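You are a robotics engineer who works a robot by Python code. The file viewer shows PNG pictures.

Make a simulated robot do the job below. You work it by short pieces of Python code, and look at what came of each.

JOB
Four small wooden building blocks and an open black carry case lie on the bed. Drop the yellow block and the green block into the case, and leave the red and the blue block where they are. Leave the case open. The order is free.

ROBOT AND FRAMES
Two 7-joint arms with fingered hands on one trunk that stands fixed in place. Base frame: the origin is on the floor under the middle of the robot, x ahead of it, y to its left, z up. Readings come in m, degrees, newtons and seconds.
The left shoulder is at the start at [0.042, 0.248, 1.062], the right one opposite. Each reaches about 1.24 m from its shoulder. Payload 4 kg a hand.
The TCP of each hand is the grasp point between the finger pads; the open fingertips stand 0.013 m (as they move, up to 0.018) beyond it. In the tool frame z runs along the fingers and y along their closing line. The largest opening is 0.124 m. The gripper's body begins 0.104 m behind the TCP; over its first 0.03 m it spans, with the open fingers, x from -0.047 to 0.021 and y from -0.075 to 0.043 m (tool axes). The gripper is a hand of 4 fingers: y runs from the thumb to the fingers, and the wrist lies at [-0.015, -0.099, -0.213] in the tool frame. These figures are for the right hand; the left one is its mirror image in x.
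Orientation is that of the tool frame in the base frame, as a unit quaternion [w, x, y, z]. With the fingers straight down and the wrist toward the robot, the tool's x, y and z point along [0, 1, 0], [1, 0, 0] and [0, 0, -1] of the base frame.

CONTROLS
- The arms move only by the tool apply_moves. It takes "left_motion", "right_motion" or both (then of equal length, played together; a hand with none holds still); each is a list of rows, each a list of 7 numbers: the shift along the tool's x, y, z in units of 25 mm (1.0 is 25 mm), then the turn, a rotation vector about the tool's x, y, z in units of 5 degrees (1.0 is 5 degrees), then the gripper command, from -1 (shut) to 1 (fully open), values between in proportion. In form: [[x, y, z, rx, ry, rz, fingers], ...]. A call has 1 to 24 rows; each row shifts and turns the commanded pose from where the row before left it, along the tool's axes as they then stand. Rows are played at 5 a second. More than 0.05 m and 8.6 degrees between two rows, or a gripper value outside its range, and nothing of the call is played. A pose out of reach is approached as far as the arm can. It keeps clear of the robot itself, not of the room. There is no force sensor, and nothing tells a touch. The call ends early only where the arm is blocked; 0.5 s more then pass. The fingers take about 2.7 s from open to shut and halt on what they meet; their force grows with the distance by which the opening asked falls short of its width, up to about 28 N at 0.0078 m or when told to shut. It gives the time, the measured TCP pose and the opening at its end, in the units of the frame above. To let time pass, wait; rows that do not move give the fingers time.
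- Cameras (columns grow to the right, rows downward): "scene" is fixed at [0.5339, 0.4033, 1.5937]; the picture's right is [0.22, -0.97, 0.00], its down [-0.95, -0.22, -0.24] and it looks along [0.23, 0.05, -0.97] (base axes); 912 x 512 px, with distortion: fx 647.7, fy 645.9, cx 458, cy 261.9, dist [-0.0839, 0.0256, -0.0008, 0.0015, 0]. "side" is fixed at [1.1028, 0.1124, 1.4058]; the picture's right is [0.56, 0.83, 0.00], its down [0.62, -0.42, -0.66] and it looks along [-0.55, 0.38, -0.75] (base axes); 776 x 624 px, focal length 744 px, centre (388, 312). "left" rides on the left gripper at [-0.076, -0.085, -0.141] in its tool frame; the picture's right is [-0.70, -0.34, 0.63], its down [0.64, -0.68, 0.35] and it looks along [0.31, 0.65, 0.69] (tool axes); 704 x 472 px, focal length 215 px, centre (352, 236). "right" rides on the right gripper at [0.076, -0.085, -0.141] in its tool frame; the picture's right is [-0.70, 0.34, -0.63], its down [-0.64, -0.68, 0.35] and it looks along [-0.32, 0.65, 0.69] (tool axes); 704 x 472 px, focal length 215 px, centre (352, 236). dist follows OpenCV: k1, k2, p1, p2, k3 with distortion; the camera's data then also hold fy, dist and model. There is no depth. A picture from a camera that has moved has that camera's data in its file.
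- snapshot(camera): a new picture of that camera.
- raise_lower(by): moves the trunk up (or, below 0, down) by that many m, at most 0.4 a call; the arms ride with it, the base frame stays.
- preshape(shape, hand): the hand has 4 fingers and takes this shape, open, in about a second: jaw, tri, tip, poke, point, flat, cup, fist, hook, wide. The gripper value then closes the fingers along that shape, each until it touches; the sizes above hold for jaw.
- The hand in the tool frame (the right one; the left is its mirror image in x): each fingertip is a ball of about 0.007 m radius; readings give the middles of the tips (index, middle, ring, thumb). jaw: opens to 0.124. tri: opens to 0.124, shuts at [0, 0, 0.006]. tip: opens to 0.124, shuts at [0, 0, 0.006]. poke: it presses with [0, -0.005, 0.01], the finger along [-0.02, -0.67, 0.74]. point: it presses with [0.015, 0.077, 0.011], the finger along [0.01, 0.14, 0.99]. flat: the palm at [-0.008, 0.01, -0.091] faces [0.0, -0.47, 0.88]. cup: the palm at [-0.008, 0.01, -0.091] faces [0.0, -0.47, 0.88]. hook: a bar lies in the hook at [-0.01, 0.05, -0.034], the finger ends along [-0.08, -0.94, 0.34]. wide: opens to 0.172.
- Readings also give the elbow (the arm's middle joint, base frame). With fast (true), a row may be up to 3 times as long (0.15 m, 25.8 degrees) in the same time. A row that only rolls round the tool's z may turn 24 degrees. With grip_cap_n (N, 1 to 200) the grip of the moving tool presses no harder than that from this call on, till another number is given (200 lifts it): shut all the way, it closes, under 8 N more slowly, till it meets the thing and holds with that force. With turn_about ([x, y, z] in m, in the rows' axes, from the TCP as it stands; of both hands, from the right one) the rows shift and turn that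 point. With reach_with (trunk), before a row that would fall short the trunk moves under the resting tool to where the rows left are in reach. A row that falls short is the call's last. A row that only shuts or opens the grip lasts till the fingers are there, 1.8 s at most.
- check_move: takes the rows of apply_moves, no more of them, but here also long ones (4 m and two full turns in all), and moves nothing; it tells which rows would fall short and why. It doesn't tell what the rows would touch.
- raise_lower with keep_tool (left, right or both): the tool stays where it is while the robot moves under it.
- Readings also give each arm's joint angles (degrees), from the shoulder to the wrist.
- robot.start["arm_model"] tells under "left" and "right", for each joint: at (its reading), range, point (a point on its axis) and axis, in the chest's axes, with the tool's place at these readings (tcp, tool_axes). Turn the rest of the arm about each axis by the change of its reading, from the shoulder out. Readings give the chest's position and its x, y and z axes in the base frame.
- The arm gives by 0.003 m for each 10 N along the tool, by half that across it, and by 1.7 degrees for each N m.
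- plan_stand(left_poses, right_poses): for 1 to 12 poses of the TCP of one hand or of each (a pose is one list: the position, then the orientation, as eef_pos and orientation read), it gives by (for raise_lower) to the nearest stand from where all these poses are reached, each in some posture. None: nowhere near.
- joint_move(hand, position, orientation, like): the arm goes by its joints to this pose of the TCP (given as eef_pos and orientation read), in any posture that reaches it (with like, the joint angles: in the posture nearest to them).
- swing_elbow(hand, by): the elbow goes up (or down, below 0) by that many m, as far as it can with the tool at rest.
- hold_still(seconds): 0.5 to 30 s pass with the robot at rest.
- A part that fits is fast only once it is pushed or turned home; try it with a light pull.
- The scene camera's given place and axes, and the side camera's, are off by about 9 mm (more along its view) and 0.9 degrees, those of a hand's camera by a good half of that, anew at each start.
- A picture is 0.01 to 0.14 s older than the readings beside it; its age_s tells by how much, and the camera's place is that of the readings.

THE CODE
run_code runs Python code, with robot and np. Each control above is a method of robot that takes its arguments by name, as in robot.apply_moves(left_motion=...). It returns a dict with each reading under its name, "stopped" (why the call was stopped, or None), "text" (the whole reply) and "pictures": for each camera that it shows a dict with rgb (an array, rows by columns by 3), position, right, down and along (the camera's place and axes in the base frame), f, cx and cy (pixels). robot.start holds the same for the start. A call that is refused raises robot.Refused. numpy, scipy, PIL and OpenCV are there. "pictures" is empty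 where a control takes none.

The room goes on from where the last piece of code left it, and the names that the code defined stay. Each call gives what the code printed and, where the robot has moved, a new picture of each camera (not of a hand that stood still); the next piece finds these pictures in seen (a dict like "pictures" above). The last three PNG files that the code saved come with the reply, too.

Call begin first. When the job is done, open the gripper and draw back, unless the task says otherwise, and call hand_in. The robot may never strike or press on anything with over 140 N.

Request:
begin()

```text
The code runs in /workdir/runs/start0.
time: 0.0
left_eef_pos: [0.4778, 0.6222, 0.8669]
left_orientation: [-0.001, 0.707, 0.707, 0.0]
left_width: 0.1236
left_shape: jaw
left_fingertips: [[-0.0081, 0.0688, 0.0051], [0.0092, 0.0688, 0.0051], [0.0265, 0.0703, -0.0006], [0.0003, -0.0687, 0.0007]]
left_joint angles: [-0.1, 52.3, 42.2, 127.3, 63.7, -97.3, 8.7]
left_elbow: [0.0239, 0.6751, 0.7601]
right_eef_pos: [0.6221, 0.1106, 0.8736]
right_orientation: [0.0, 0.707, 0.707, -0.002]
right_width: 0.1234
right_shape: jaw
right_fingertips: [[0.0077, 0.0694, 0.0047], [-0.0094, 0.0689, 0.0047], [-0.0259, 0.0698, 0.0009], [0.0004, -0.0695, 0.0017]]
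right_joint angles: [74.2, 12.7, -62.0, 116.7, 34.4, -115.5, 74.4]
right_elbow: [0.5142, -0.3289, 0.8636]
trunk travel left (down, up): [-0.225, 0.253]
chest position: [0.0062, 0.0052, 1.0658]
chest axes: [[0.9876, -0.0006, -0.1569], [0.0, 1.0, -0.0038], [0.1569, 0.0038, 0.9876]]
at 0 s; pictures: scene, right, left, side
```

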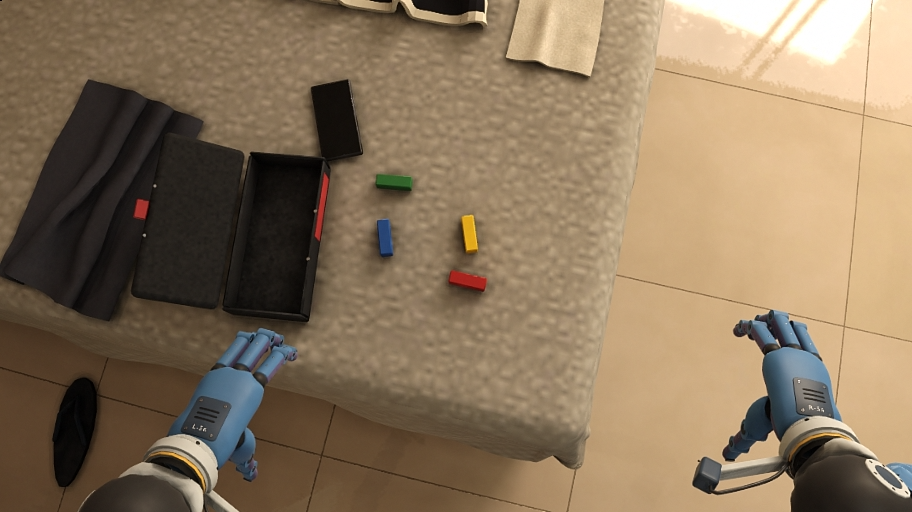

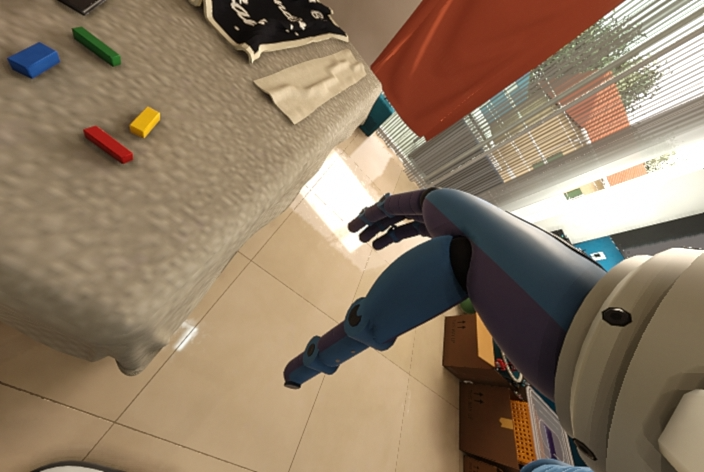

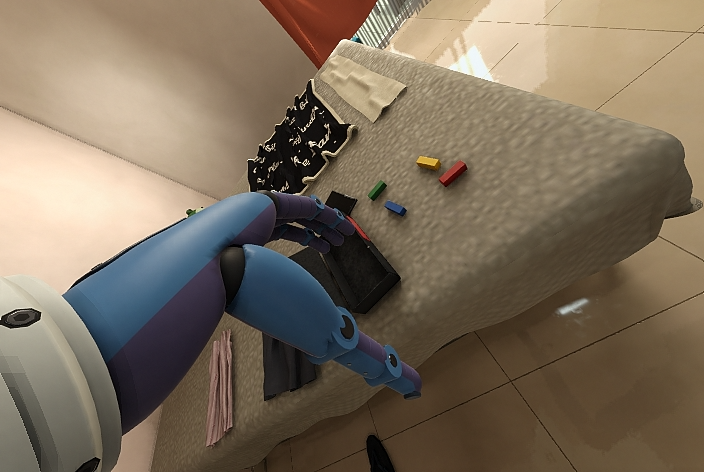

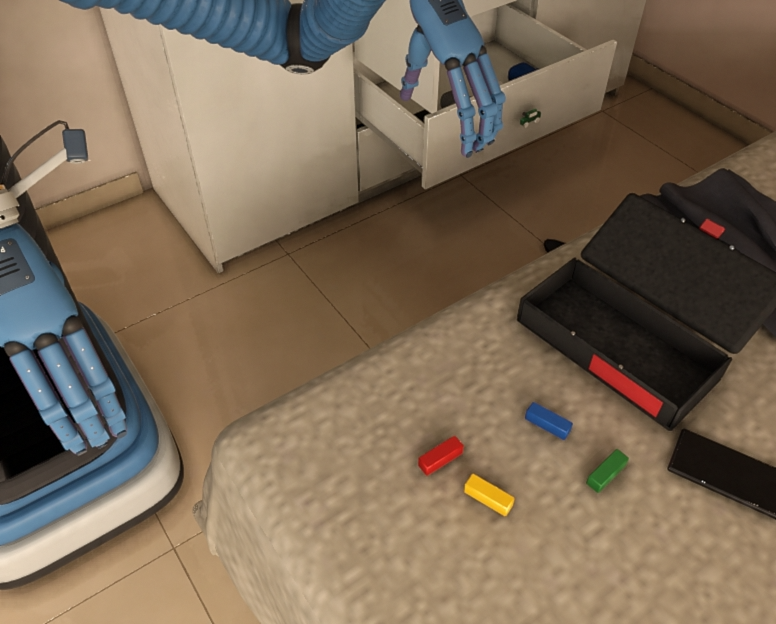

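```python
import json
from PIL import Image
s=robot.start
print(s.keys())
for k,p in s['pictures'].items():
    print(k,{a:(b if a!='rgb' else b.shape) for a,b in p.items()})
print(s['arm_model'])
def crop(p,box,sc,name):
    im=Image.fromarray(np.asarray(p['rgb']).astype(np.uint8)).crop(box)
    im=im.resize((im.width*sc,im.height*sc),Image.BICUBIC); im.save(name)
crop(s['pictures']['scene'],(350,150,510,310),6,'a.png')
crop(s['pictures']['side'],(400,380,660,540),5,'b.png')
crop(s['pictures']['scene'],(120,110,380,340),4,'c.png')
```

```text
dict_keys(['stopped', 'text', 'time', 'left_eef_pos', 'left_orientation', 'left_width', 'left_shape', 'left_fingertips', 'left_joint angles', 'left_elbow', 'right_eef_pos', 'right_orientation', 'right_width', 'right_shape', 'right_fingertips', 'right_joint angles', 'right_elbow', 'trunk travel left (down, up)', 'chest position', 'chest axes', 'pictures', 'arm_model'])
scene {'position': array([0.5339, 0.4033, 1.5937]), 'right': array([ 0.2236, -0.9747,  0.    ]), 'down': array([-0.9465, -0.2171, -0.2389]), 'along': array([ 0.2329,  0.0534, -0.971 ]), 'f': 647.7, 'cx': 458.0, 'cy': 261.9, 'fy': 645.9, 'dist': array([-0.0839,  0.0256, -0.0008,  0.0015,  0.    ]), 'model': 'radial', 'age_s': 0.079, 'rgb': (512, 912, 3)}
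right {'position': array([0.5392, 0.188 , 1.0155]), 'right': array([ 0.3391, -0.6958,  0.6331]), 'down': array([-0.6822, -0.6453, -0.3438]), 'along': array([ 0.6478, -0.3153, -0.6935]), 'f': 215.0, 'cx': 352.0, 'cy': 236.0, 'age_s': 0.052, 'rgb': (472, 704, 3)}
left {'position': array([0.3941, 0.5465, 1.0094]), 'right': array([-0.3366, -0.6981, -0.6318]), 'down': array([-0.6823,  0.6433, -0.3473]), 'along': array([ 0.649 ,  0.3142, -0.6928]), 'f': 215.0, 'cx': 352.0, 'cy': 236.0, 'age_s': 0.024, 'rgb': (472, 704, 3)}
side {'position': array([1.1028, 0.1124, 1.4058]), 'right': array([0.5647, 0.8253, 0.    ]), 'down': array([ 0.6167, -0.422 , -0.6646]), 'along': array([-0.5485,  0.3753, -0.7472]), 'f': 744.3, 'cx': 388.0, 'cy': 312.0, 'age_s': 0.086, 'rgb': (624, 776, 3)}
{'left': {'at': [-0.08, 52.29, 42.21, 127.25, 63.7, -97.28, 8.68], 'range': [[-66.0, 170.0], [-23.0, 147.0], [-147.0, 147.0], [2.0, 144.0], [-164.0, 164.0], [-115.0, 115.0], [-172.0, 172.0]], 'point': [[0.0354, 0.1587, 0.0021], [0.0354, 0.244, 0.0024], [0.0355, 0.3678, -0.0925], [0.063, 0.6715, -0.2945], [0.1696, 0.68, -0.1784], [0.3614, 0.6295, 0.0809], [0.4011, 0.6298, 0.0428]], 'axis': [[0.0006, -1.0, -0.0038], [1.0, 0.0006, 0.0026], [-0.0011, -0.7934, 0.6087], [0.6737, -0.4504, -0.5859], [-0.5876, 0.1544, -0.7943], [-0.1034, -0.9879, -0.1156], [-0.7216, -0.0054, 0.6922]], 'slides': [False, False, False, False, False, False, False], 'tcp': [0.4933, 0.616, -0.1139], 'tool_axes': [[-0.001, 1.0, 0.0068], [0.9872, -0.0001, 0.1597], [0.1597, 0.0069, -0.9871]]}, 'right': {'at': [74.16, 12.75, -61.99, 116.73, 34.37, -115.45, 74.39], 'range': [[-66.0, 170.0], [-23.0, 147.0], [-147.0, 147.0], [2.0, 144.0], [-164.0, 164.0], [-115.0, 115.0], [-172.0, 172.0]], 'point': [[0.0356, -0.1668, 0.0009], [0.0357, -0.2521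, 0.0006], [0.1822, -0.2863, -0.0405], [0.5357, -0.3347, -0.1216], [0.5496, -0.1946, -0.0501], [0.5031, 0.0882, 0.1061], [0.5427, 0.0885, 0.068]], 'axis': [[0.0006, -1.0, -0.0038], [-0.2692, 0.0035, -0.9631], [0.9395, -0.2191, -0.2634], [0.1381, -0.4614, 0.8764], [-0.1426, 0.8664, 0.4786], [0.6673, -0.2729, 0.693], [0.7213, 0.0052, -0.6926]], 'slides': [False, False, False, False, False, False, False], 'tcp': [0.6348, 0.1046, -0.0885], 'tool_axes': [[-0.0009, 1.0, 0.0065], [0.9872, -0.0001, 0.1593], [0.1593, 0.0066, -0.9872]]}}
at 0 s; pictures: a.png, b.png, c.png
```

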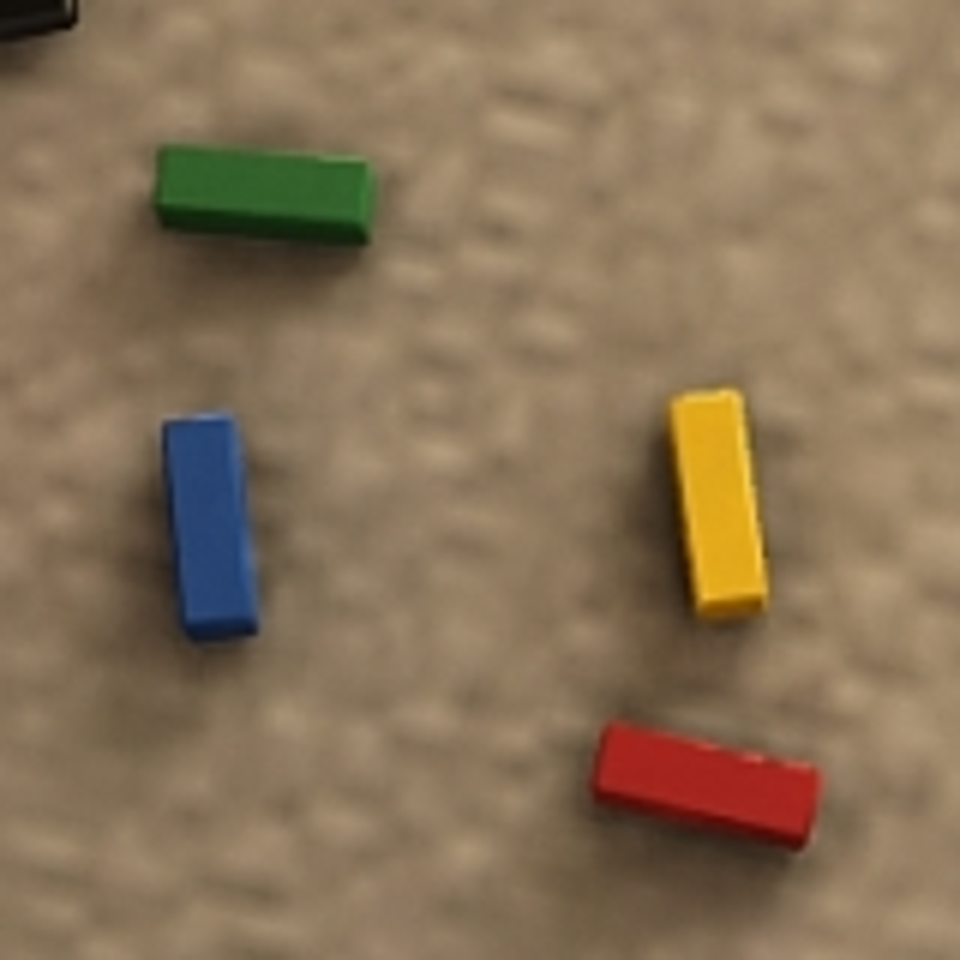

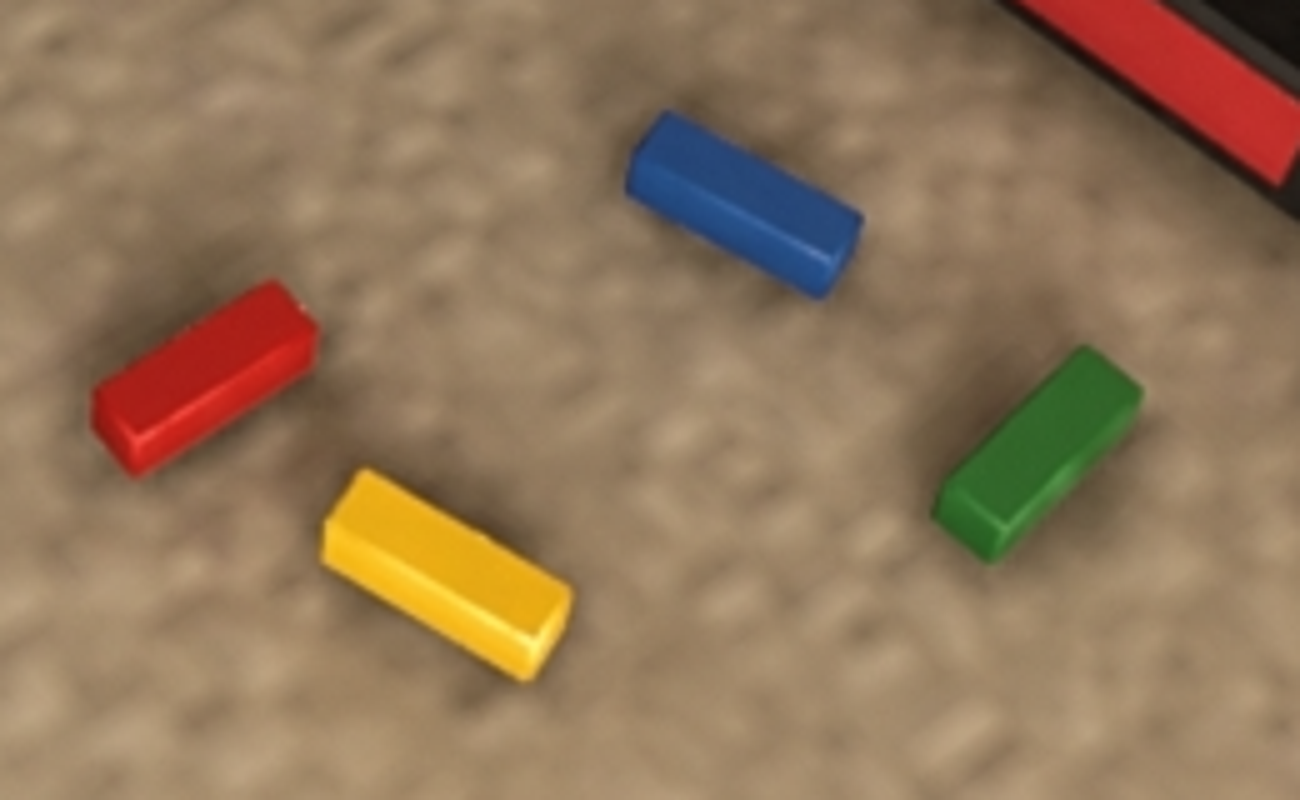

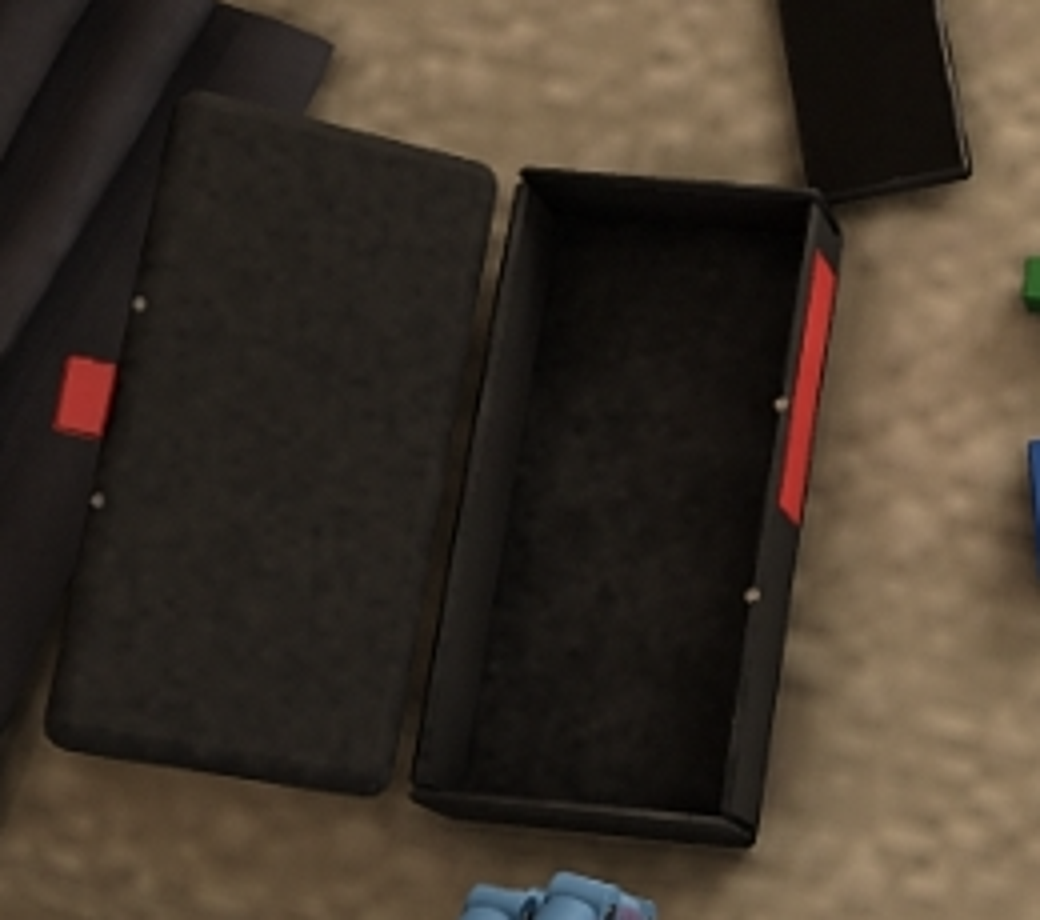

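```python
import cv2
from scipy.spatial.transform import Rotation as Rot
def Kof(p): return np.array([[p['f'],0,p['cx']],[0,p.get('fy',p['f']),p['cy']],[0,0,1.]])
def Rof(p): return np.array([p['right'],p['down'],p['along']]).T
def ray(p,uv):
    d=p.get('dist',None)
    n=cv2.undistortPoints(np.array([[uv]],float),Kof(p),None if d is None else np.array(d,float))[0,0]
    v=Rof(p)@np.array([n[0],n[1],1.]); return np.array(p['position'],float),v/np.linalg.norm(v)
def proj(p,X):
    X=np.atleast_2d(X); c=(X-p['position'])@Rof(p)
    d=p.get('dist',None)
    uv,_=cv2.projectPoints(c,np.zeros(3),np.zeros(3),Kof(p),np.zeros(5) if d is None else np.array(d,float))
    return uv[:,0]
def tri(rays):
    A=np.zeros((3,3));b=np.zeros(3)
    for o,d in rays:
        M=np.eye(3)-np.outer(d,d);A+=M;b+=M@o
    X=np.linalg.solve(A,b)
    return X,[round(float(np.linalg.norm(np.cross(X-o,d))),4) for o,d in rays]
def onz(p,uv,z):
    o,d=ray(p,uv); return o+d*(z-o[2])/d[2]
def mask(p,col):
    hsv=cv2.cvtColor(np.asarray(p['rgb']).astype(np.uint8),cv2.COLOR_RGB2HSV).astype(int)
    h,sa,v=hsv[...,0],hsv[...,1],hsv[...,2]
    if col=='yellow': m=(h>=17)&(h<=32)&(sa>165)&(v>110)
    if col=='green': m=(h>=42)&(h<=80)&(sa>90)&(v>30)
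    if col=='blue': m=(h>=100)&(h<=122)&(sa>130)&(v>35)
    if col=='red': m=((h<=5)|(h>=172))&(sa>160)&(v>60)
    return m.astype(np.uint8)
def blob(p,col,near):
    m=mask(p,col); n,lab,st,ce=cv2.connectedComponentsWithStats(m)
    best=None
    for i in range(1,n):
        if st[i,4]<20: continue
        dd=np.linalg.norm(ce[i]-near)
        if best is None or dd<best[0]: best=(dd,i)
    return ce[best[1]],(lab==best[1])
P=s['pictures']
near={'scene':dict(yellow=(470,233),green=(394,182),blue=(385,237),red=(468,281)),
'side':dict(yellow=(489,495),green=(608,470),blue=(548,420),red=(440,455)),
'left':dict(yellow=(428,162),green=(377,190),blue=(395,208),red=(453,173)),
'right':dict(yellow=(145,122),green=(96,46),blue=(34,60),red=(108,144))}
C0={}
for col in ['yellow','green','blue','red']:
    rs={}
    for cam in near:
        c,m=blob(P[cam],col,np.array(near[cam][col])); rs[cam]=ray(P[cam],c); C0[cam,col]=c
    print(col,'all',tri(list(rs.values())))
    print('   fixed',tri([rs['scene'],rs['side']]),' hands',tri([rs['left'],rs['right']]))
# case
sc=lambda u,v:(120+u/4,110+v/4)
for nm,a,b in [('hinge near',sc(415,793),(577,260)),('hinge far',sc(523,172),(731,357)),('front far',sc(818,192),(678,413)),('front near',sc(725,815),(521,299)),('lid tab',sc(86,397),(712,228))]:
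    print(nm,tri([ray(P['scene'],a),ray(P['side'],b)]))
crop(P['side'],(500,170,776,450),4,'a.png')
```

```text
yellow all (array([0.81399067, 0.45853928, 0.57806818]), [0.0154, 0.0041, 0.0042, 0.0087])
   fixed (array([0.81999208, 0.44987886, 0.60541266]), [0.0005, 0.0005])  hands (array([0.80641862, 0.46108333, 0.57846995]), [0.0017, 0.0017])
green all (array([0.87335246, 0.60198657, 0.57866885]), [0.0161, 0.0042, 0.0054, 0.0085])
   fixed (array([0.8774626 , 0.5881504 , 0.60685474]), [0.0009, 0.0009])  hands (array([0.86766873, 0.60571074, 0.57698468]), [0.0024, 0.0024])
blue all (array([0.77593113, 0.59270327, 0.57528999]), [0.0164, 0.0049, 0.0068, 0.0066])
   fixed (array([0.78316452, 0.57992828, 0.60441336]), [0.0011, 0.0011])  hands (array([0.77042685, 0.59590928, 0.57272141]), [0.0, 0.0])
red all (array([0.73763103, 0.44485435, 0.57790322]), [0.0143, 0.0036, 0.0056, 0.0069])
   fixed (array([0.74491035, 0.43656692, 0.60223182]), [0.0009, 0.0009])  hands (array([0.7322606 , 0.44864865, 0.5768406 ]), [0.0005, 0.0005])
hinge near (array([0.61300629, 0.78406567, 0.6398966 ]), [0.0002, 0.0002])
hinge far (array([0.86110552, 0.81620291, 0.64718873]), [0.0003, 0.0003])
front far (array([0.87984394, 0.69886892, 0.64059732]), [0.0019, 0.0019])
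front near (array([0.63010395, 0.66264277, 0.64588057]), [0.0025, 0.0025])
lid tab (array([0.71874332, 0.92033033, 0.71210323]), [0.0006, 0.0006])
at 0 s; pictures: a.png
```

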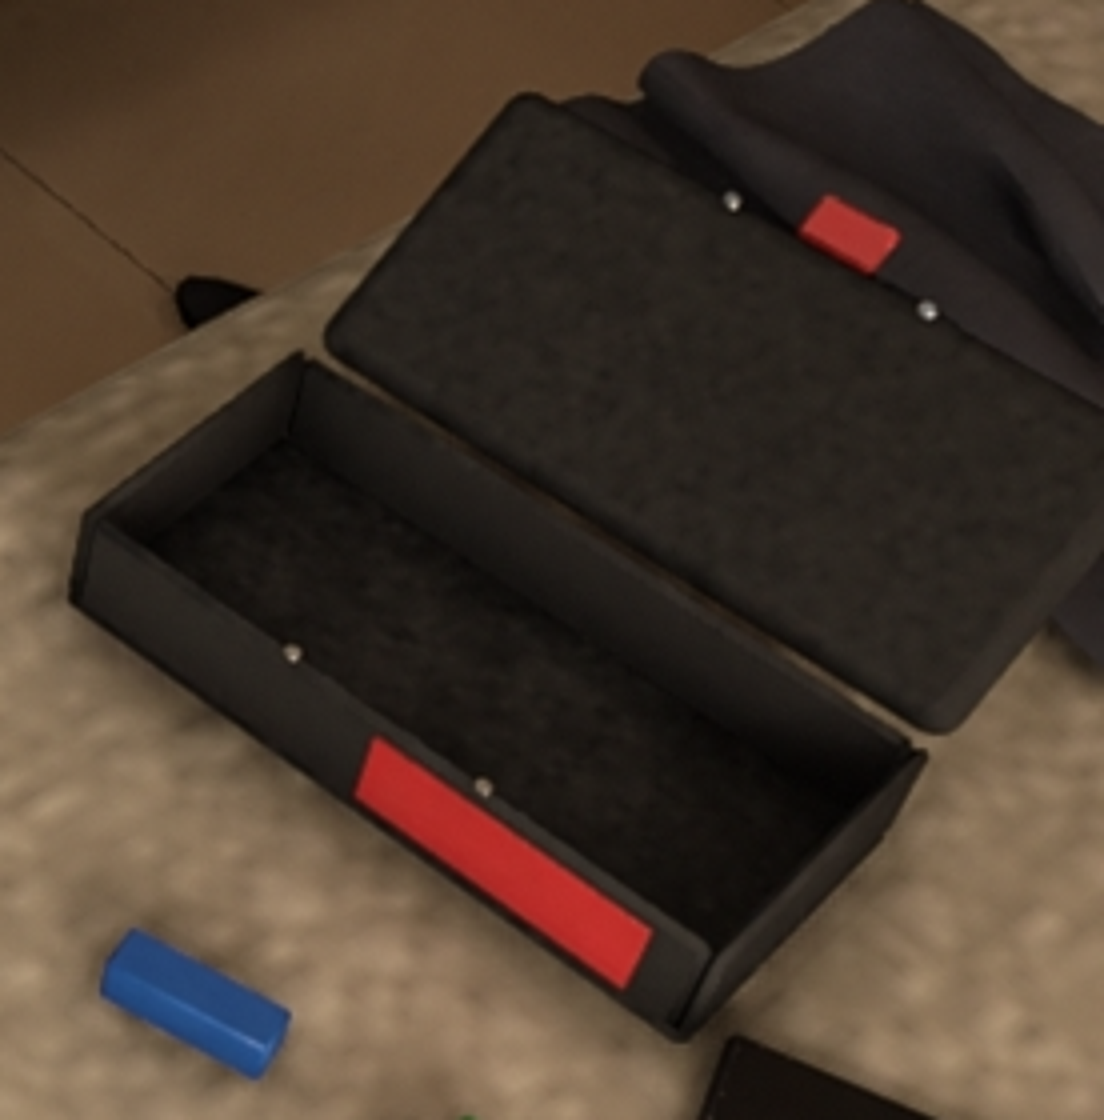

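```python
def q2R(q): return Rot.from_quat([q[1],q[2],q[3],q[0]]).as_matrix()
def R2q(R):
    q=Rot.from_matrix(R).as_quat(); return [q[3],q[0],q[1],q[2]]
R0=np.array([[0,1,0],[1,0,0],[0,0,-1.]]).T
def Rz(a): return Rot.from_euler('z',a,degrees=True).as_matrix()
def Rdown(yaw,tilt=0): return Rz(yaw)@R0@Rot.from_euler('x',tilt,degrees=True).as_matrix()
state=dict(s); G={'left':1.0}
def rows_to(p0,Ra,p1,Rb,g,step=0.025,astep=6):
    p0=np.array(p0,float);p1=np.array(p1,float)
    rv=Rot.from_matrix(Ra.T@Rb).as_rotvec()
    n=int(max(1,np.ceil(np.linalg.norm(p1-p0)/step),np.ceil(np.degrees(np.linalg.norm(rv))/astep)))
    rows=[];R=Ra.copy()
    for i in range(n):
        d=R.T@(p1-p0)/n
        rows.append([*map(float,d/0.025),*map(float,np.degrees(rv/n)/5),float(g)])
        R=R@Rot.from_rotvec(rv/n).as_matrix()
    return rows
def upd(r):
    global state
    state={**state,**r}; return r
def pose(): return np.array(state['left_eef_pos']),q2R(state['left_orientation'])
def go(p,R,g=None,step=0.025,astep=6,**kw):
    if g is None: g=G['left']
    G['left']=g
    p0,Ra=pose(); rows=rows_to(p0,Ra,p,R,g,step,astep)
    for i in range(0,len(rows),24):
        r=upd(robot.apply_moves(left_motion=rows[i:i+24],**kw))
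        if r['stopped']: print('STOPPED',r['stopped']); break
    p1,Rb=pose()
    print('at',p1,'err',np.round(p1-p,4),'ang',round(np.degrees(Rot.from_matrix(R.T@Rb).magnitude()),2),'w',state['left_width'],'j',state['left_joint angles'],'elb',state['left_elbow'])
    return r
def chk(p,R,g=1):
    p0,Ra=pose(); rows=rows_to(p0,Ra,p,R,g,0.05,8)
    print(robot.check_move(left_motion=rows[:24])['text'])
views=[]
def grab(cams=('left','scene','side')):
    v={'state':dict(state)}
    for c in cams:
        r=robot.snapshot(camera=c); v[c]=r['pictures'][c]
    views.append(v); return v
views.append({'state':dict(s),**P})
print(robot.plan_stand(left_poses=[[0.81,0.46,0.585,*R2q(Rdown(-70))],[0.87,0.6,0.585,*R2q(Rdown(9))],[0.75,0.74,0.65,*R2q(Rdown(9))],[0.75,0.74,0.65,*R2q(Rdown(-70))]])['text'])
chk([0.72,0.60,0.78],Rdown(0))
```

```text
by: -0.2
every row is in reach
left fingertips at the last pose, as now bent (base frame): [[0.79, 0.592, 0.778], [0.79, 0.609, 0.778], [0.791, 0.626, 0.783], [0.652, 0.6, 0.782]]
at 0 s; pictures: scene, side
```

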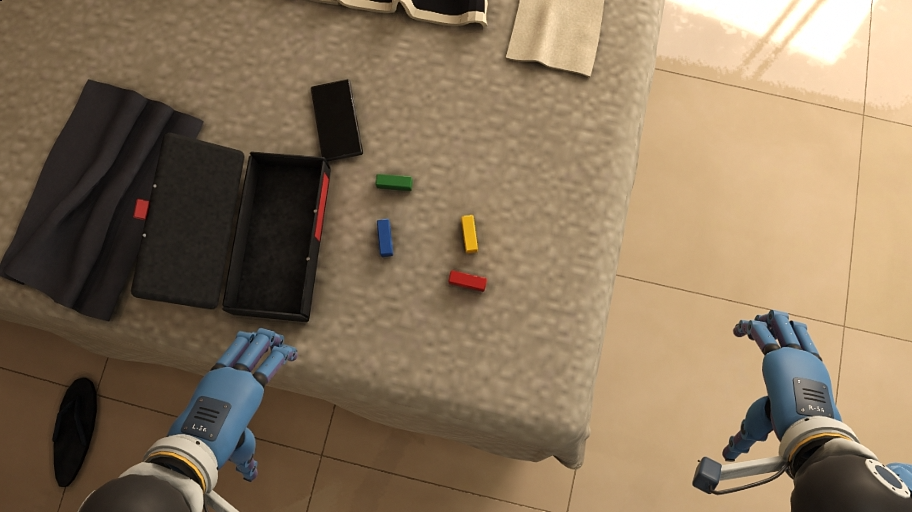

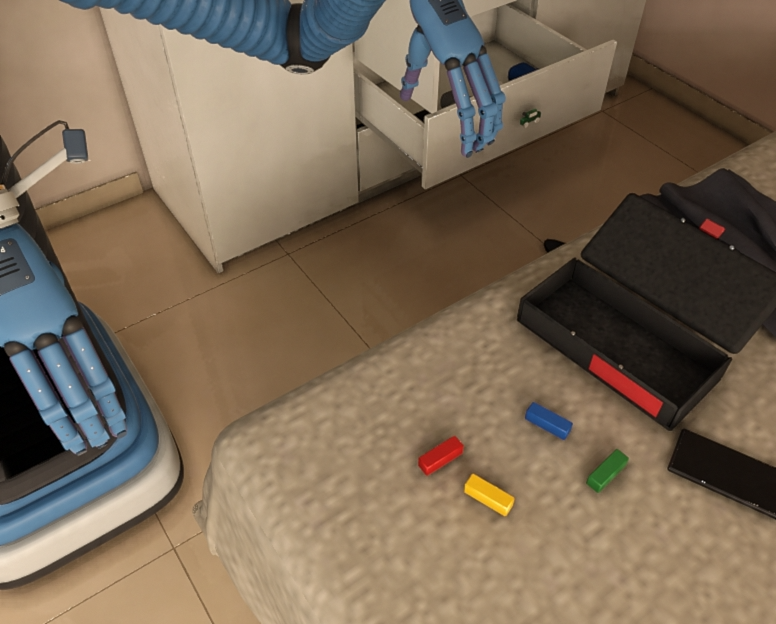

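```python
for nm,uv in [('dresser foot',(220,270)),('dresser foot2',(625,88))]: print(nm,onz(P['side'],uv,0))
for z in (0.2,0.3,0.4): print('drawer',z,onz(P['side'],(425,120),z),onz(P['side'],(615,42),z))
for uv in [(590,430),(655,50),(340,400),(100,340)]: print('bed edge',onz(P['scene'],uv,0.58))
go([0.70,0.60,0.80],Rdown(0)); grab();
```

```text
dresser foot [-0.30510723  0.53398315  0.        ]
dresser foot2 [-0.32124217  2.07803855  0.        ]
drawer 0.2 [-0.32028737  1.21228502  0.2       ] [-0.3266568   1.97094046  0.2       ]
drawer 0.3 [-0.20226719  1.12106882  0.3       ] [-0.20810838  1.81680706  0.3       ]
drawer 0.4 [-0.084247    1.02985261  0.4       ] [-0.08955997  1.66267367  0.4       ]
bed edge [0.56354128 0.20338529 0.58      ]
bed edge [1.23531671 0.20438779 0.58      ]
bed edge [0.52188178 0.58735132 0.58      ]
bed edge [0.52151529 0.99158863 0.58      ]
at [0.6992 0.6015 0.8025] err [-0.0008  0.0015  0.0025] ang 0.11 w 0.1236 j [28.4, 56.4, 1.9, 105.5, 54.0, -82.9, 11.8] elb [0.1745, 0.6818, 0.8037]
at 3 s; pictures: scene, left, side
```

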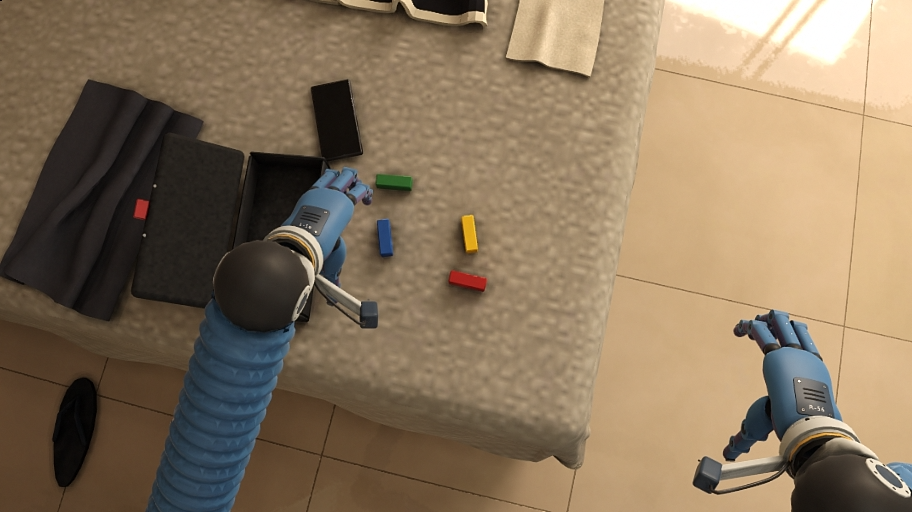

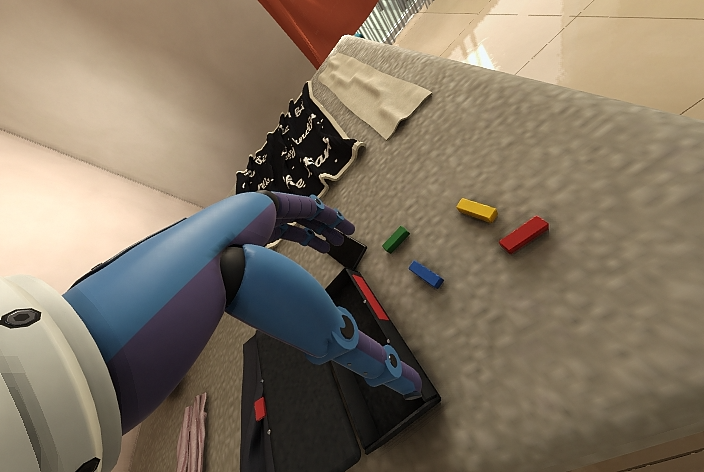

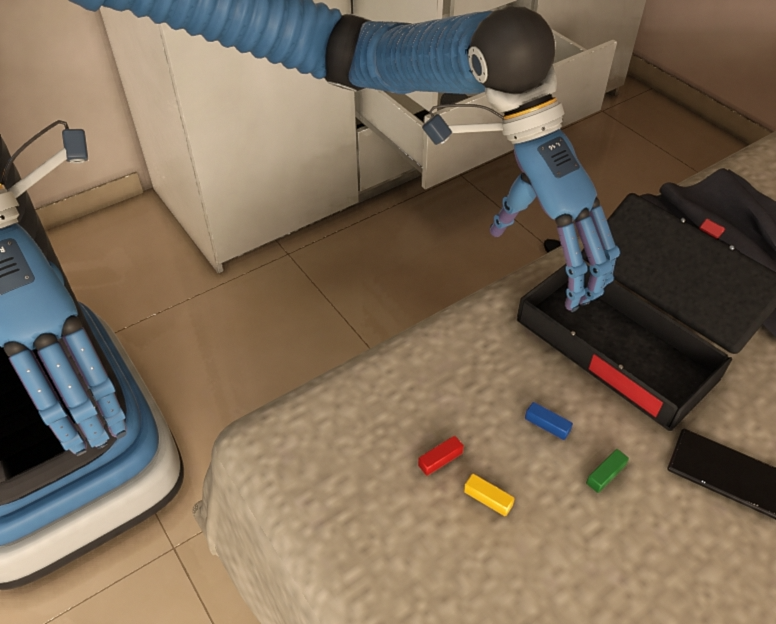

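```python
chk([0.87,0.60,0.585],Rdown(9))
chk([0.81,0.46,0.585],Rdown(-70))
chk([0.81,0.46,0.585],Rdown(-70,10))
chk([0.81,0.46,0.585],Rdown(110))
chk([0.75,0.74,0.66],Rdown(-70))
chk([0.75,0.74,0.66],Rdown(9))
```

```text
every row is in reach
left fingertips at the last pose, as now bent (base frame): [[0.941, 0.601, 0.581], [0.938, 0.618, 0.581], [0.937, 0.635, 0.586], [0.803, 0.587, 0.584]]
every row is in reach
left fingertips at the last pose, as now bent (base frame): [[0.828, 0.391, 0.58], [0.844, 0.396, 0.58], [0.86, 0.401, 0.585], [0.788, 0.523, 0.584]]
every row is in reach
left fingertips at the last pose, as now bent (base frame): [[0.827, 0.392, 0.568], [0.843, 0.398, 0.568], [0.86, 0.402, 0.573], [0.788, 0.522, 0.596]]
every row is in reach
left fingertips at the last pose, as now bent (base frame): [[0.795, 0.526, 0.581], [0.78, 0.52, 0.581], [0.763, 0.515, 0.586], [0.835, 0.393, 0.585]]
every row is in reach
left fingertips at the last pose, as now bent (base frame): [[0.767, 0.671, 0.655], [0.783, 0.676, 0.655], [0.8, 0.681, 0.66], [0.728, 0.803, 0.659]]
every row is in reach
left fingertips at the last pose, as now bent (base frame): [[0.821, 0.741, 0.655], [0.818, 0.758, 0.655], [0.817, 0.775, 0.66], [0.683, 0.727, 0.659]]
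at 3 s; pictures: scene, side
```

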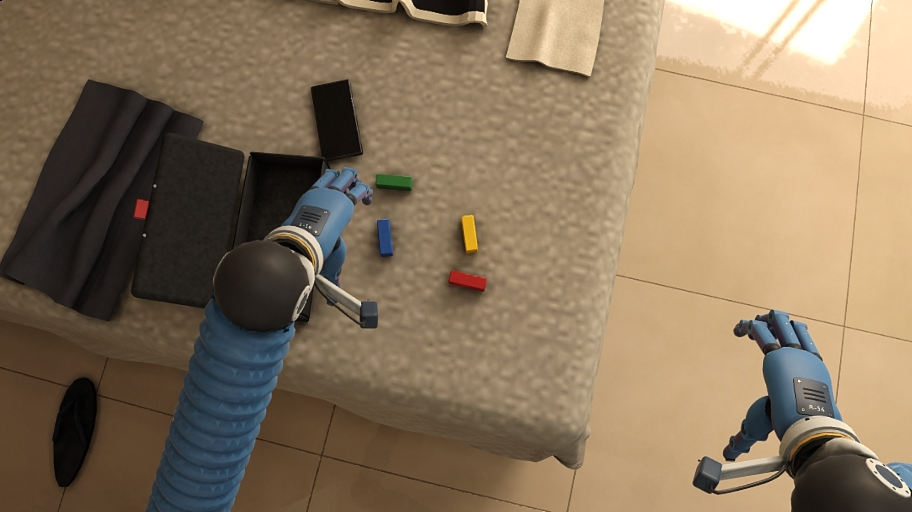

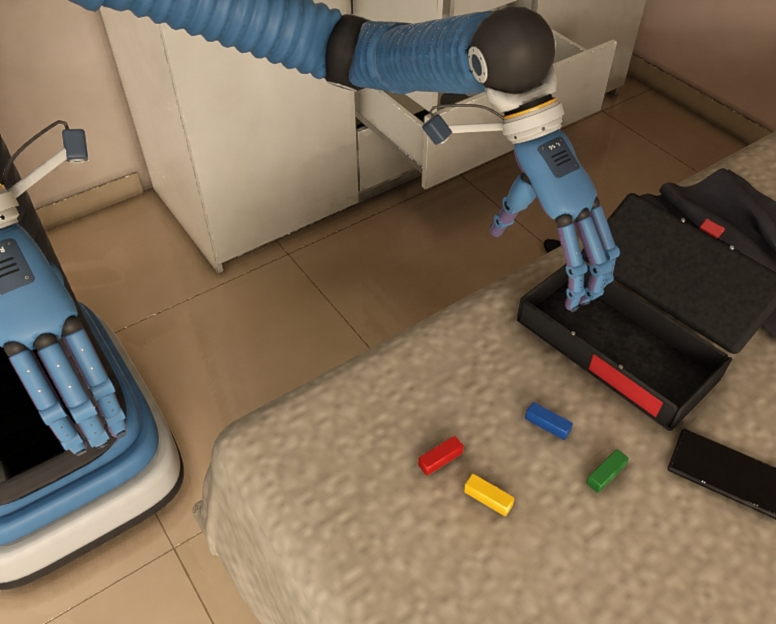

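```python
for p,yaw in [([0.84,0.62,0.72],9),([0.78,0.50,0.70],0),([0.82,0.52,0.72],-35),([0.81,0.46,0.70],-70)]:
    go(p,Rdown(yaw)); v=grab()
ims=[np.asarray(v['left']['rgb']).astype(np.uint8) for v in views[-4:]]
Image.fromarray(np.vstack([np.hstack(ims[:2]),np.hstack(ims[2:])])).save('a.png')
```

```text
at [0.8426 0.6177 0.7198] err [ 0.0026 -0.0023 -0.0002] ang 0.27 w 0.1236 j [44.0, 45.6, -11.3, 83.4, 40.2, -75.8, 11.8] elb [0.2824, 0.6133, 0.7814]
at [0.7783 0.5004 0.6997] err [-0.0017  0.0004 -0.0003] ang 0.08 w 0.1236 j [35.0, 45.5, -11.7, 99.9, 41.1, -78.1, 15.3] elb [0.2381, 0.6123, 0.7435]
at [0.8198 0.5199 0.7203] err [-0.0002 -0.0001  0.0003] ang 0.29 w 0.1236 j [45.1, 46.1, -15.2, 85.1, 66.4, -78.3, -26.2] elb [0.2871, 0.6174, 0.7862]
at [0.8107 0.4603 0.6997] err [ 0.0007  0.0003 -0.0003] ang 0.33 w 0.1236 j [49.5, 42.4, -20.0, 79.4, 80.3, -89.4, -57.3] elb [0.3225, 0.5902, 0.7872]
at 10 s; pictures: scene, left, side, a.png
```

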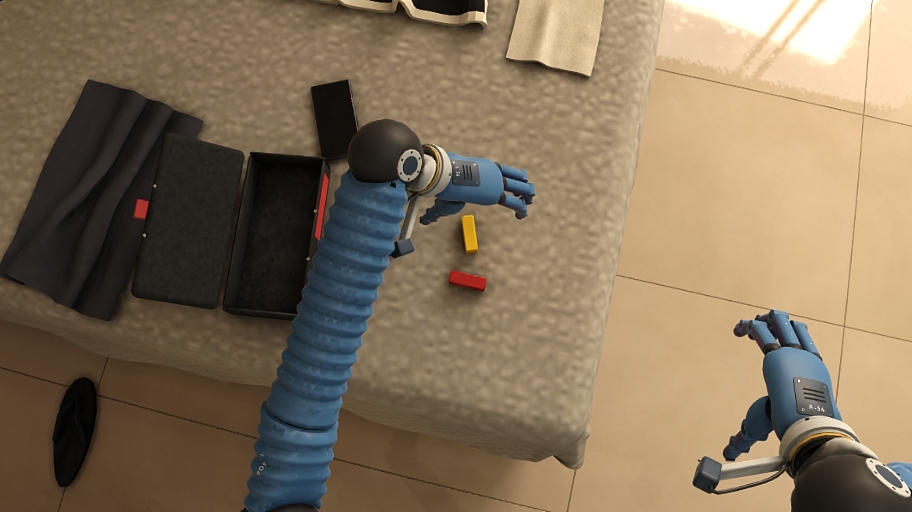

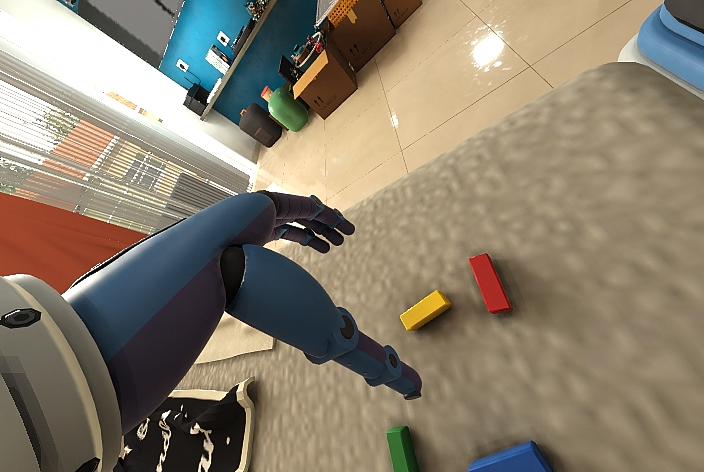

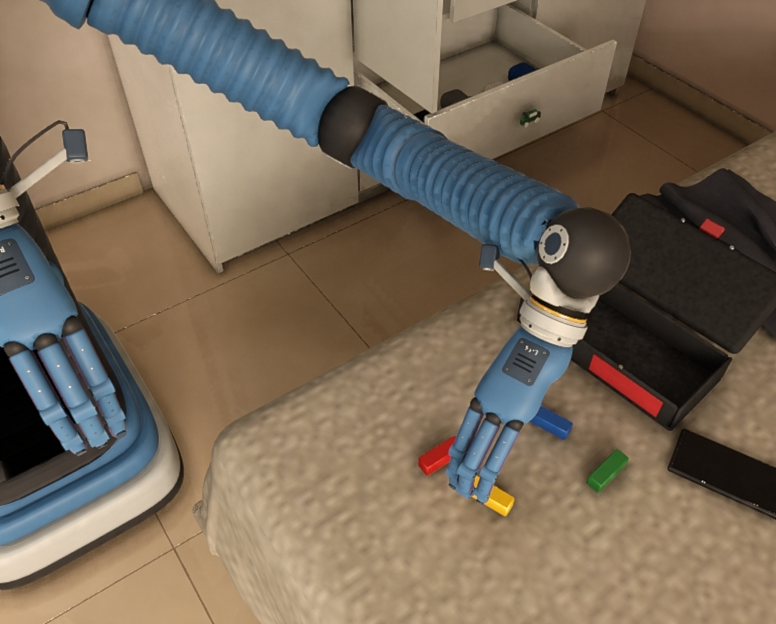

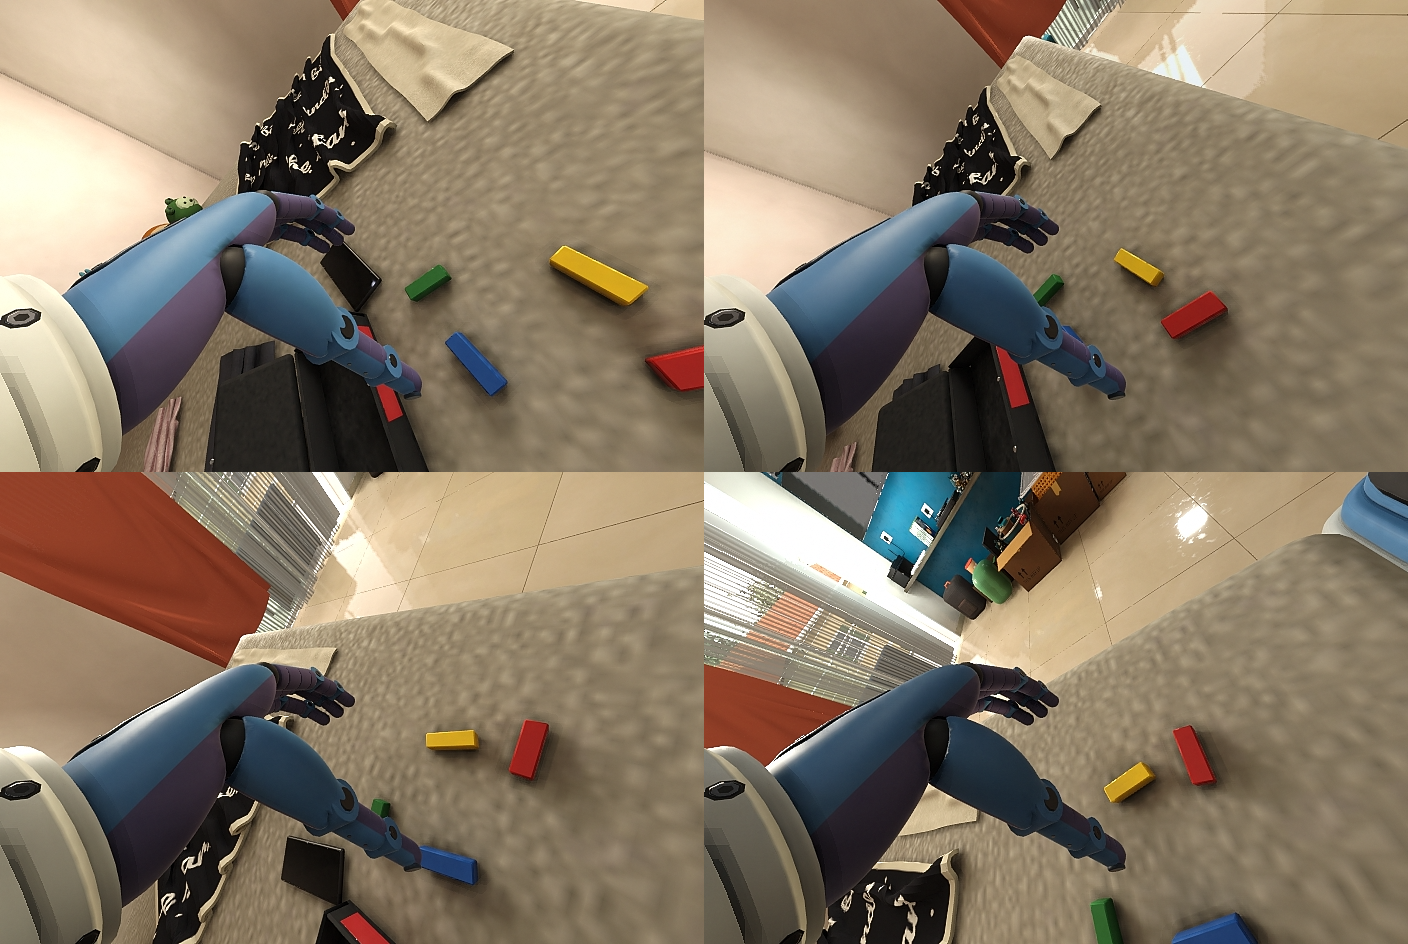

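```python
from scipy.optimize import least_squares
cols=['yellow','green','blue','red']
X0={'yellow':[0.812,0.459,0.58],'green':[0.872,0.602,0.58],'blue':[0.775,0.592,0.58],'red':[0.737,0.445,0.58]}
yaw0={'yellow':20,'green':99,'blue':18,'red':92}
dirs=np.array([[np.cos(a),np.sin(a)] for a in np.arange(16)*np.pi/8])
use={0:{'scene':cols,'side':cols,'left':cols,'right':cols},1:{'left':cols},2:{'left':['yellow','green','blue']},3:{'left':['yellow','red']},4:{'left':['yellow','red']},5:{'left':['yellow','red']}}
def mkobs(use):
  obs=[]
  for vi,d in use.items():
    for cam,cs in d.items():
        p=views[vi][cam]
        for c in cs:
            ce,m=blob(p,c,proj(p,X0[c])[0])
            ys,xs=np.nonzero(m); pts=np.c_[xs,ys].astype(float)
            obs.append((vi,cam,c,(pts@dirs.T).max(0)+0.3,ce,m.sum()))
  return obs
obs=mkobs(use)
cams=['scene','side','left','right']
def corr(p,d):
    q=dict(p); R=Rof(p); q['position']=np.array(p['position'])+R@d[:3]
    R2=R@Rot.from_rotvec(d[3:]).as_matrix(); q['right'],q['down'],q['along']=R2.T; return q
sg=np.array([[a,b,c] for a in(-1,1) for b in(-1,1) for c in(-1,1)])*0.5
def unpack(x):
    return {c:x[6*i:6*i+6] for i,c in enumerate(cams)},{c:x[24+4*i:28+4*i] for i,c in enumerate(cols)},x[40:43]
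def corners(b,dim): return (sg*dim)@Rz(b[3]).T+b[:3]
def res(x):
    D,B,dim=unpack(x); r=[]
    for vi,cam,c,sup,ce,n in obs:
        uv=proj(corr(views[vi][cam],D[cam]),corners(B[c],dim))
        r+=list(((uv@dirs.T).max(0)-sup)/2.0)
    for c in cams:
        k=1 if c in('scene','side') else 0.55
        r+=list(D[c][:3]/(0.006*k))+list(D[c][3:]/np.radians(0.55*k))
    return np.array(r)
x0=np.r_[np.zeros(24),np.concatenate([[*X0[c],yaw0[c]] for c in cols]),0.055,0.018,0.018]
sol=least_squares(res,x0,x_scale=np.r_[np.ones(24)*0.01,[0.01,0.01,0.01,5]*4,[0.01]*3],loss='soft_l1')
D,B,dim=unpack(sol.x)
np.set_printoptions(precision=4,suppress=True)
print({c:(D[c][:3],np.degrees(D[c][3:])) for c in cams});print(B,dim)
r=res(sol.x)
for i,o in enumerate(obs): print(o[:3],o[5],np.round(2*np.sqrt(np.mean(r[16*i:16*i+16]**2)),2))
cov=np.linalg.inv(sol.jac.T@sol.jac); print(np.sqrt(np.diag(cov))[24:])
```

```text
{'scene': (array([-0.0027,  0.0029, -0.003 ]), array([-0.4965, -0.7006, -0.1139])), 'side': (array([0.0014, 0.0014, 0.0025]), array([-0.1456,  0.2902,  0.3036])), 'left': (array([-0.0011, -0.0014,  0.0029]), array([-0.1782,  0.014 , -0.0216])), 'right': (array([ 0.0009, -0.0008, -0.0001]), array([0.0316, 0.1109, 0.1112]))}
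{'yellow': array([ 0.8143,  0.4649,  0.5719, 20.885 ]), 'green': array([ 0.874 ,  0.6087,  0.5716, 96.8996]), 'blue': array([ 0.7765,  0.5996,  0.5694, 19.8679]), 'red': array([ 0.7365,  0.4503,  0.5711, 90.0364])} [0.0576 0.018  0.0123]
(0, 'scene', 'yellow') 465 0.38
(0, 'scene', 'green') 493 0.3
(0, 'scene', 'blue') 407 0.82
(0, 'scene', 'red') 507 0.27
(0, 'side', 'yellow') 1129 1.48
(0, 'side', 'green') 837 0.54
(0, 'side', 'blue') 799 0.45
(0, 'side', 'red') 941 0.87
(0, 'left', 'yellow') 103 1.25
(0, 'left', 'green') 120 1.19
(0, 'left', 'blue') 90 1.54
(0, 'left', 'red') 199 1.13
(0, 'right', 'yellow') 586 1.02
(0, 'right', 'green') 708 0.67
(0, 'right', 'blue') 1053 0.66
(0, 'right', 'red') 769 0.66
(1, 'left', 'yellow') 412 0.5
(1, 'left', 'green') 306 0.7
(1, 'left', 'blue') 360 0.69
(1, 'left', 'red') 814 0.55
(2, 'left', 'yellow') 2062 0.96
(2, 'left', 'green') 818 0.34
(2, 'left', 'blue') 1454 0.52
(3, 'left', 'yellow') 693 0.68
(3, 'left', 'red') 1487 0.58
(4, 'left', 'yellow') 713 0.59
(4, 'left', 'red') 1435 1.1
(5, 'left', 'yellow') 792 0.73
(5, 'left', 'red') 1312 0.71
[0.0007 0.0006 0.0035 0.844  0.001  0.001  0.0039 1.2521 0.0007 0.0008
 0.0037 1.0129 0.0006 0.0006 0.0036 0.7633 0.0006 0.0006 0.0015]
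at 10 s; pictures: none, as the robot has not moved
```

```python
edges=[(i,j) for i in range(8) for j in range(i) if np.sum(sg[i]!=sg[j])==1]
def tile(p,c,half=40,sc=5,B_=None,draw=True):
    b=(B_ or B)[c]; uv=proj(p,corners(b,dim)); ce=uv.mean(0).astype(int)
    im=Image.fromarray(np.asarray(p['rgb']).astype(np.uint8)).crop((ce[0]-half,ce[1]-half,ce[0]+half,ce[1]+half)).resize((2*half*sc,)*2,Image.BICUBIC)
    a=np.array(im); q=((uv-ce+half+0.5)*sc).astype(int)
    if draw:
        for i,j in edges: cv2.line(a,tuple(map(int,q[i])),tuple(map(int,q[j])),(255,255,255),1)
    return a
T=[]
for vi,cam,c in [(0,'scene','yellow'),(0,'side','yellow'),(0,'side','green'),(2,'left','green'),(3,'left','yellow'),(4,'left','yellow'),(5,'left','yellow'),(3,'left','red'),(1,'left','green')]:
    T.append(tile(corr(views[vi][cam],D[cam]),c))
Image.fromarray(np.vstack([np.hstack(T[i:i+3]) for i in (0,3,6)])).save('a.png')
def tips(st):
    return np.array(st['left_eef_pos'])+np.array(st['left_fingertips'])@q2R(st['left_orientation']).T
def tiptile(v,cam,half=70,sc=4):
    p=corr(v[cam],D[cam]); t=tips(v['state']); uv=proj(p,t); uv0=proj(v[cam],t); ce=((uv[:3].mean(0)+uv[3])/2).astype(int)
    im=Image.fromarray(np.asarray(p['rgb']).astype(np.uint8)).crop((ce[0]-half,ce[1]-half,ce[0]+half,ce[1]+half)).resize((2*half*sc,)*2,Image.BICUBIC)
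    a=np.array(im)
    for u,tt in zip(uv,t):
        rad=0.007*p['f']/((tt-p['position'])@p['along'])*sc
        cv2.circle(a,tuple(map(int,(u-ce+half+0.5)*sc)),int(rad),(255,255,0),1)
    return a
Image.fromarray(np.vstack([np.hstack([tiptile(views[1],'side'),tiptile(views[5],'scene')]),np.hstack([tiptile(views[3],'side'),tiptile(views[2],'side')])])).save('b.png')
Image.fromarray(tiptile(views[5],'left',120,4)).save('c.png')
```

```text
at 10 s; pictures: a.png, b.png, c.png
```

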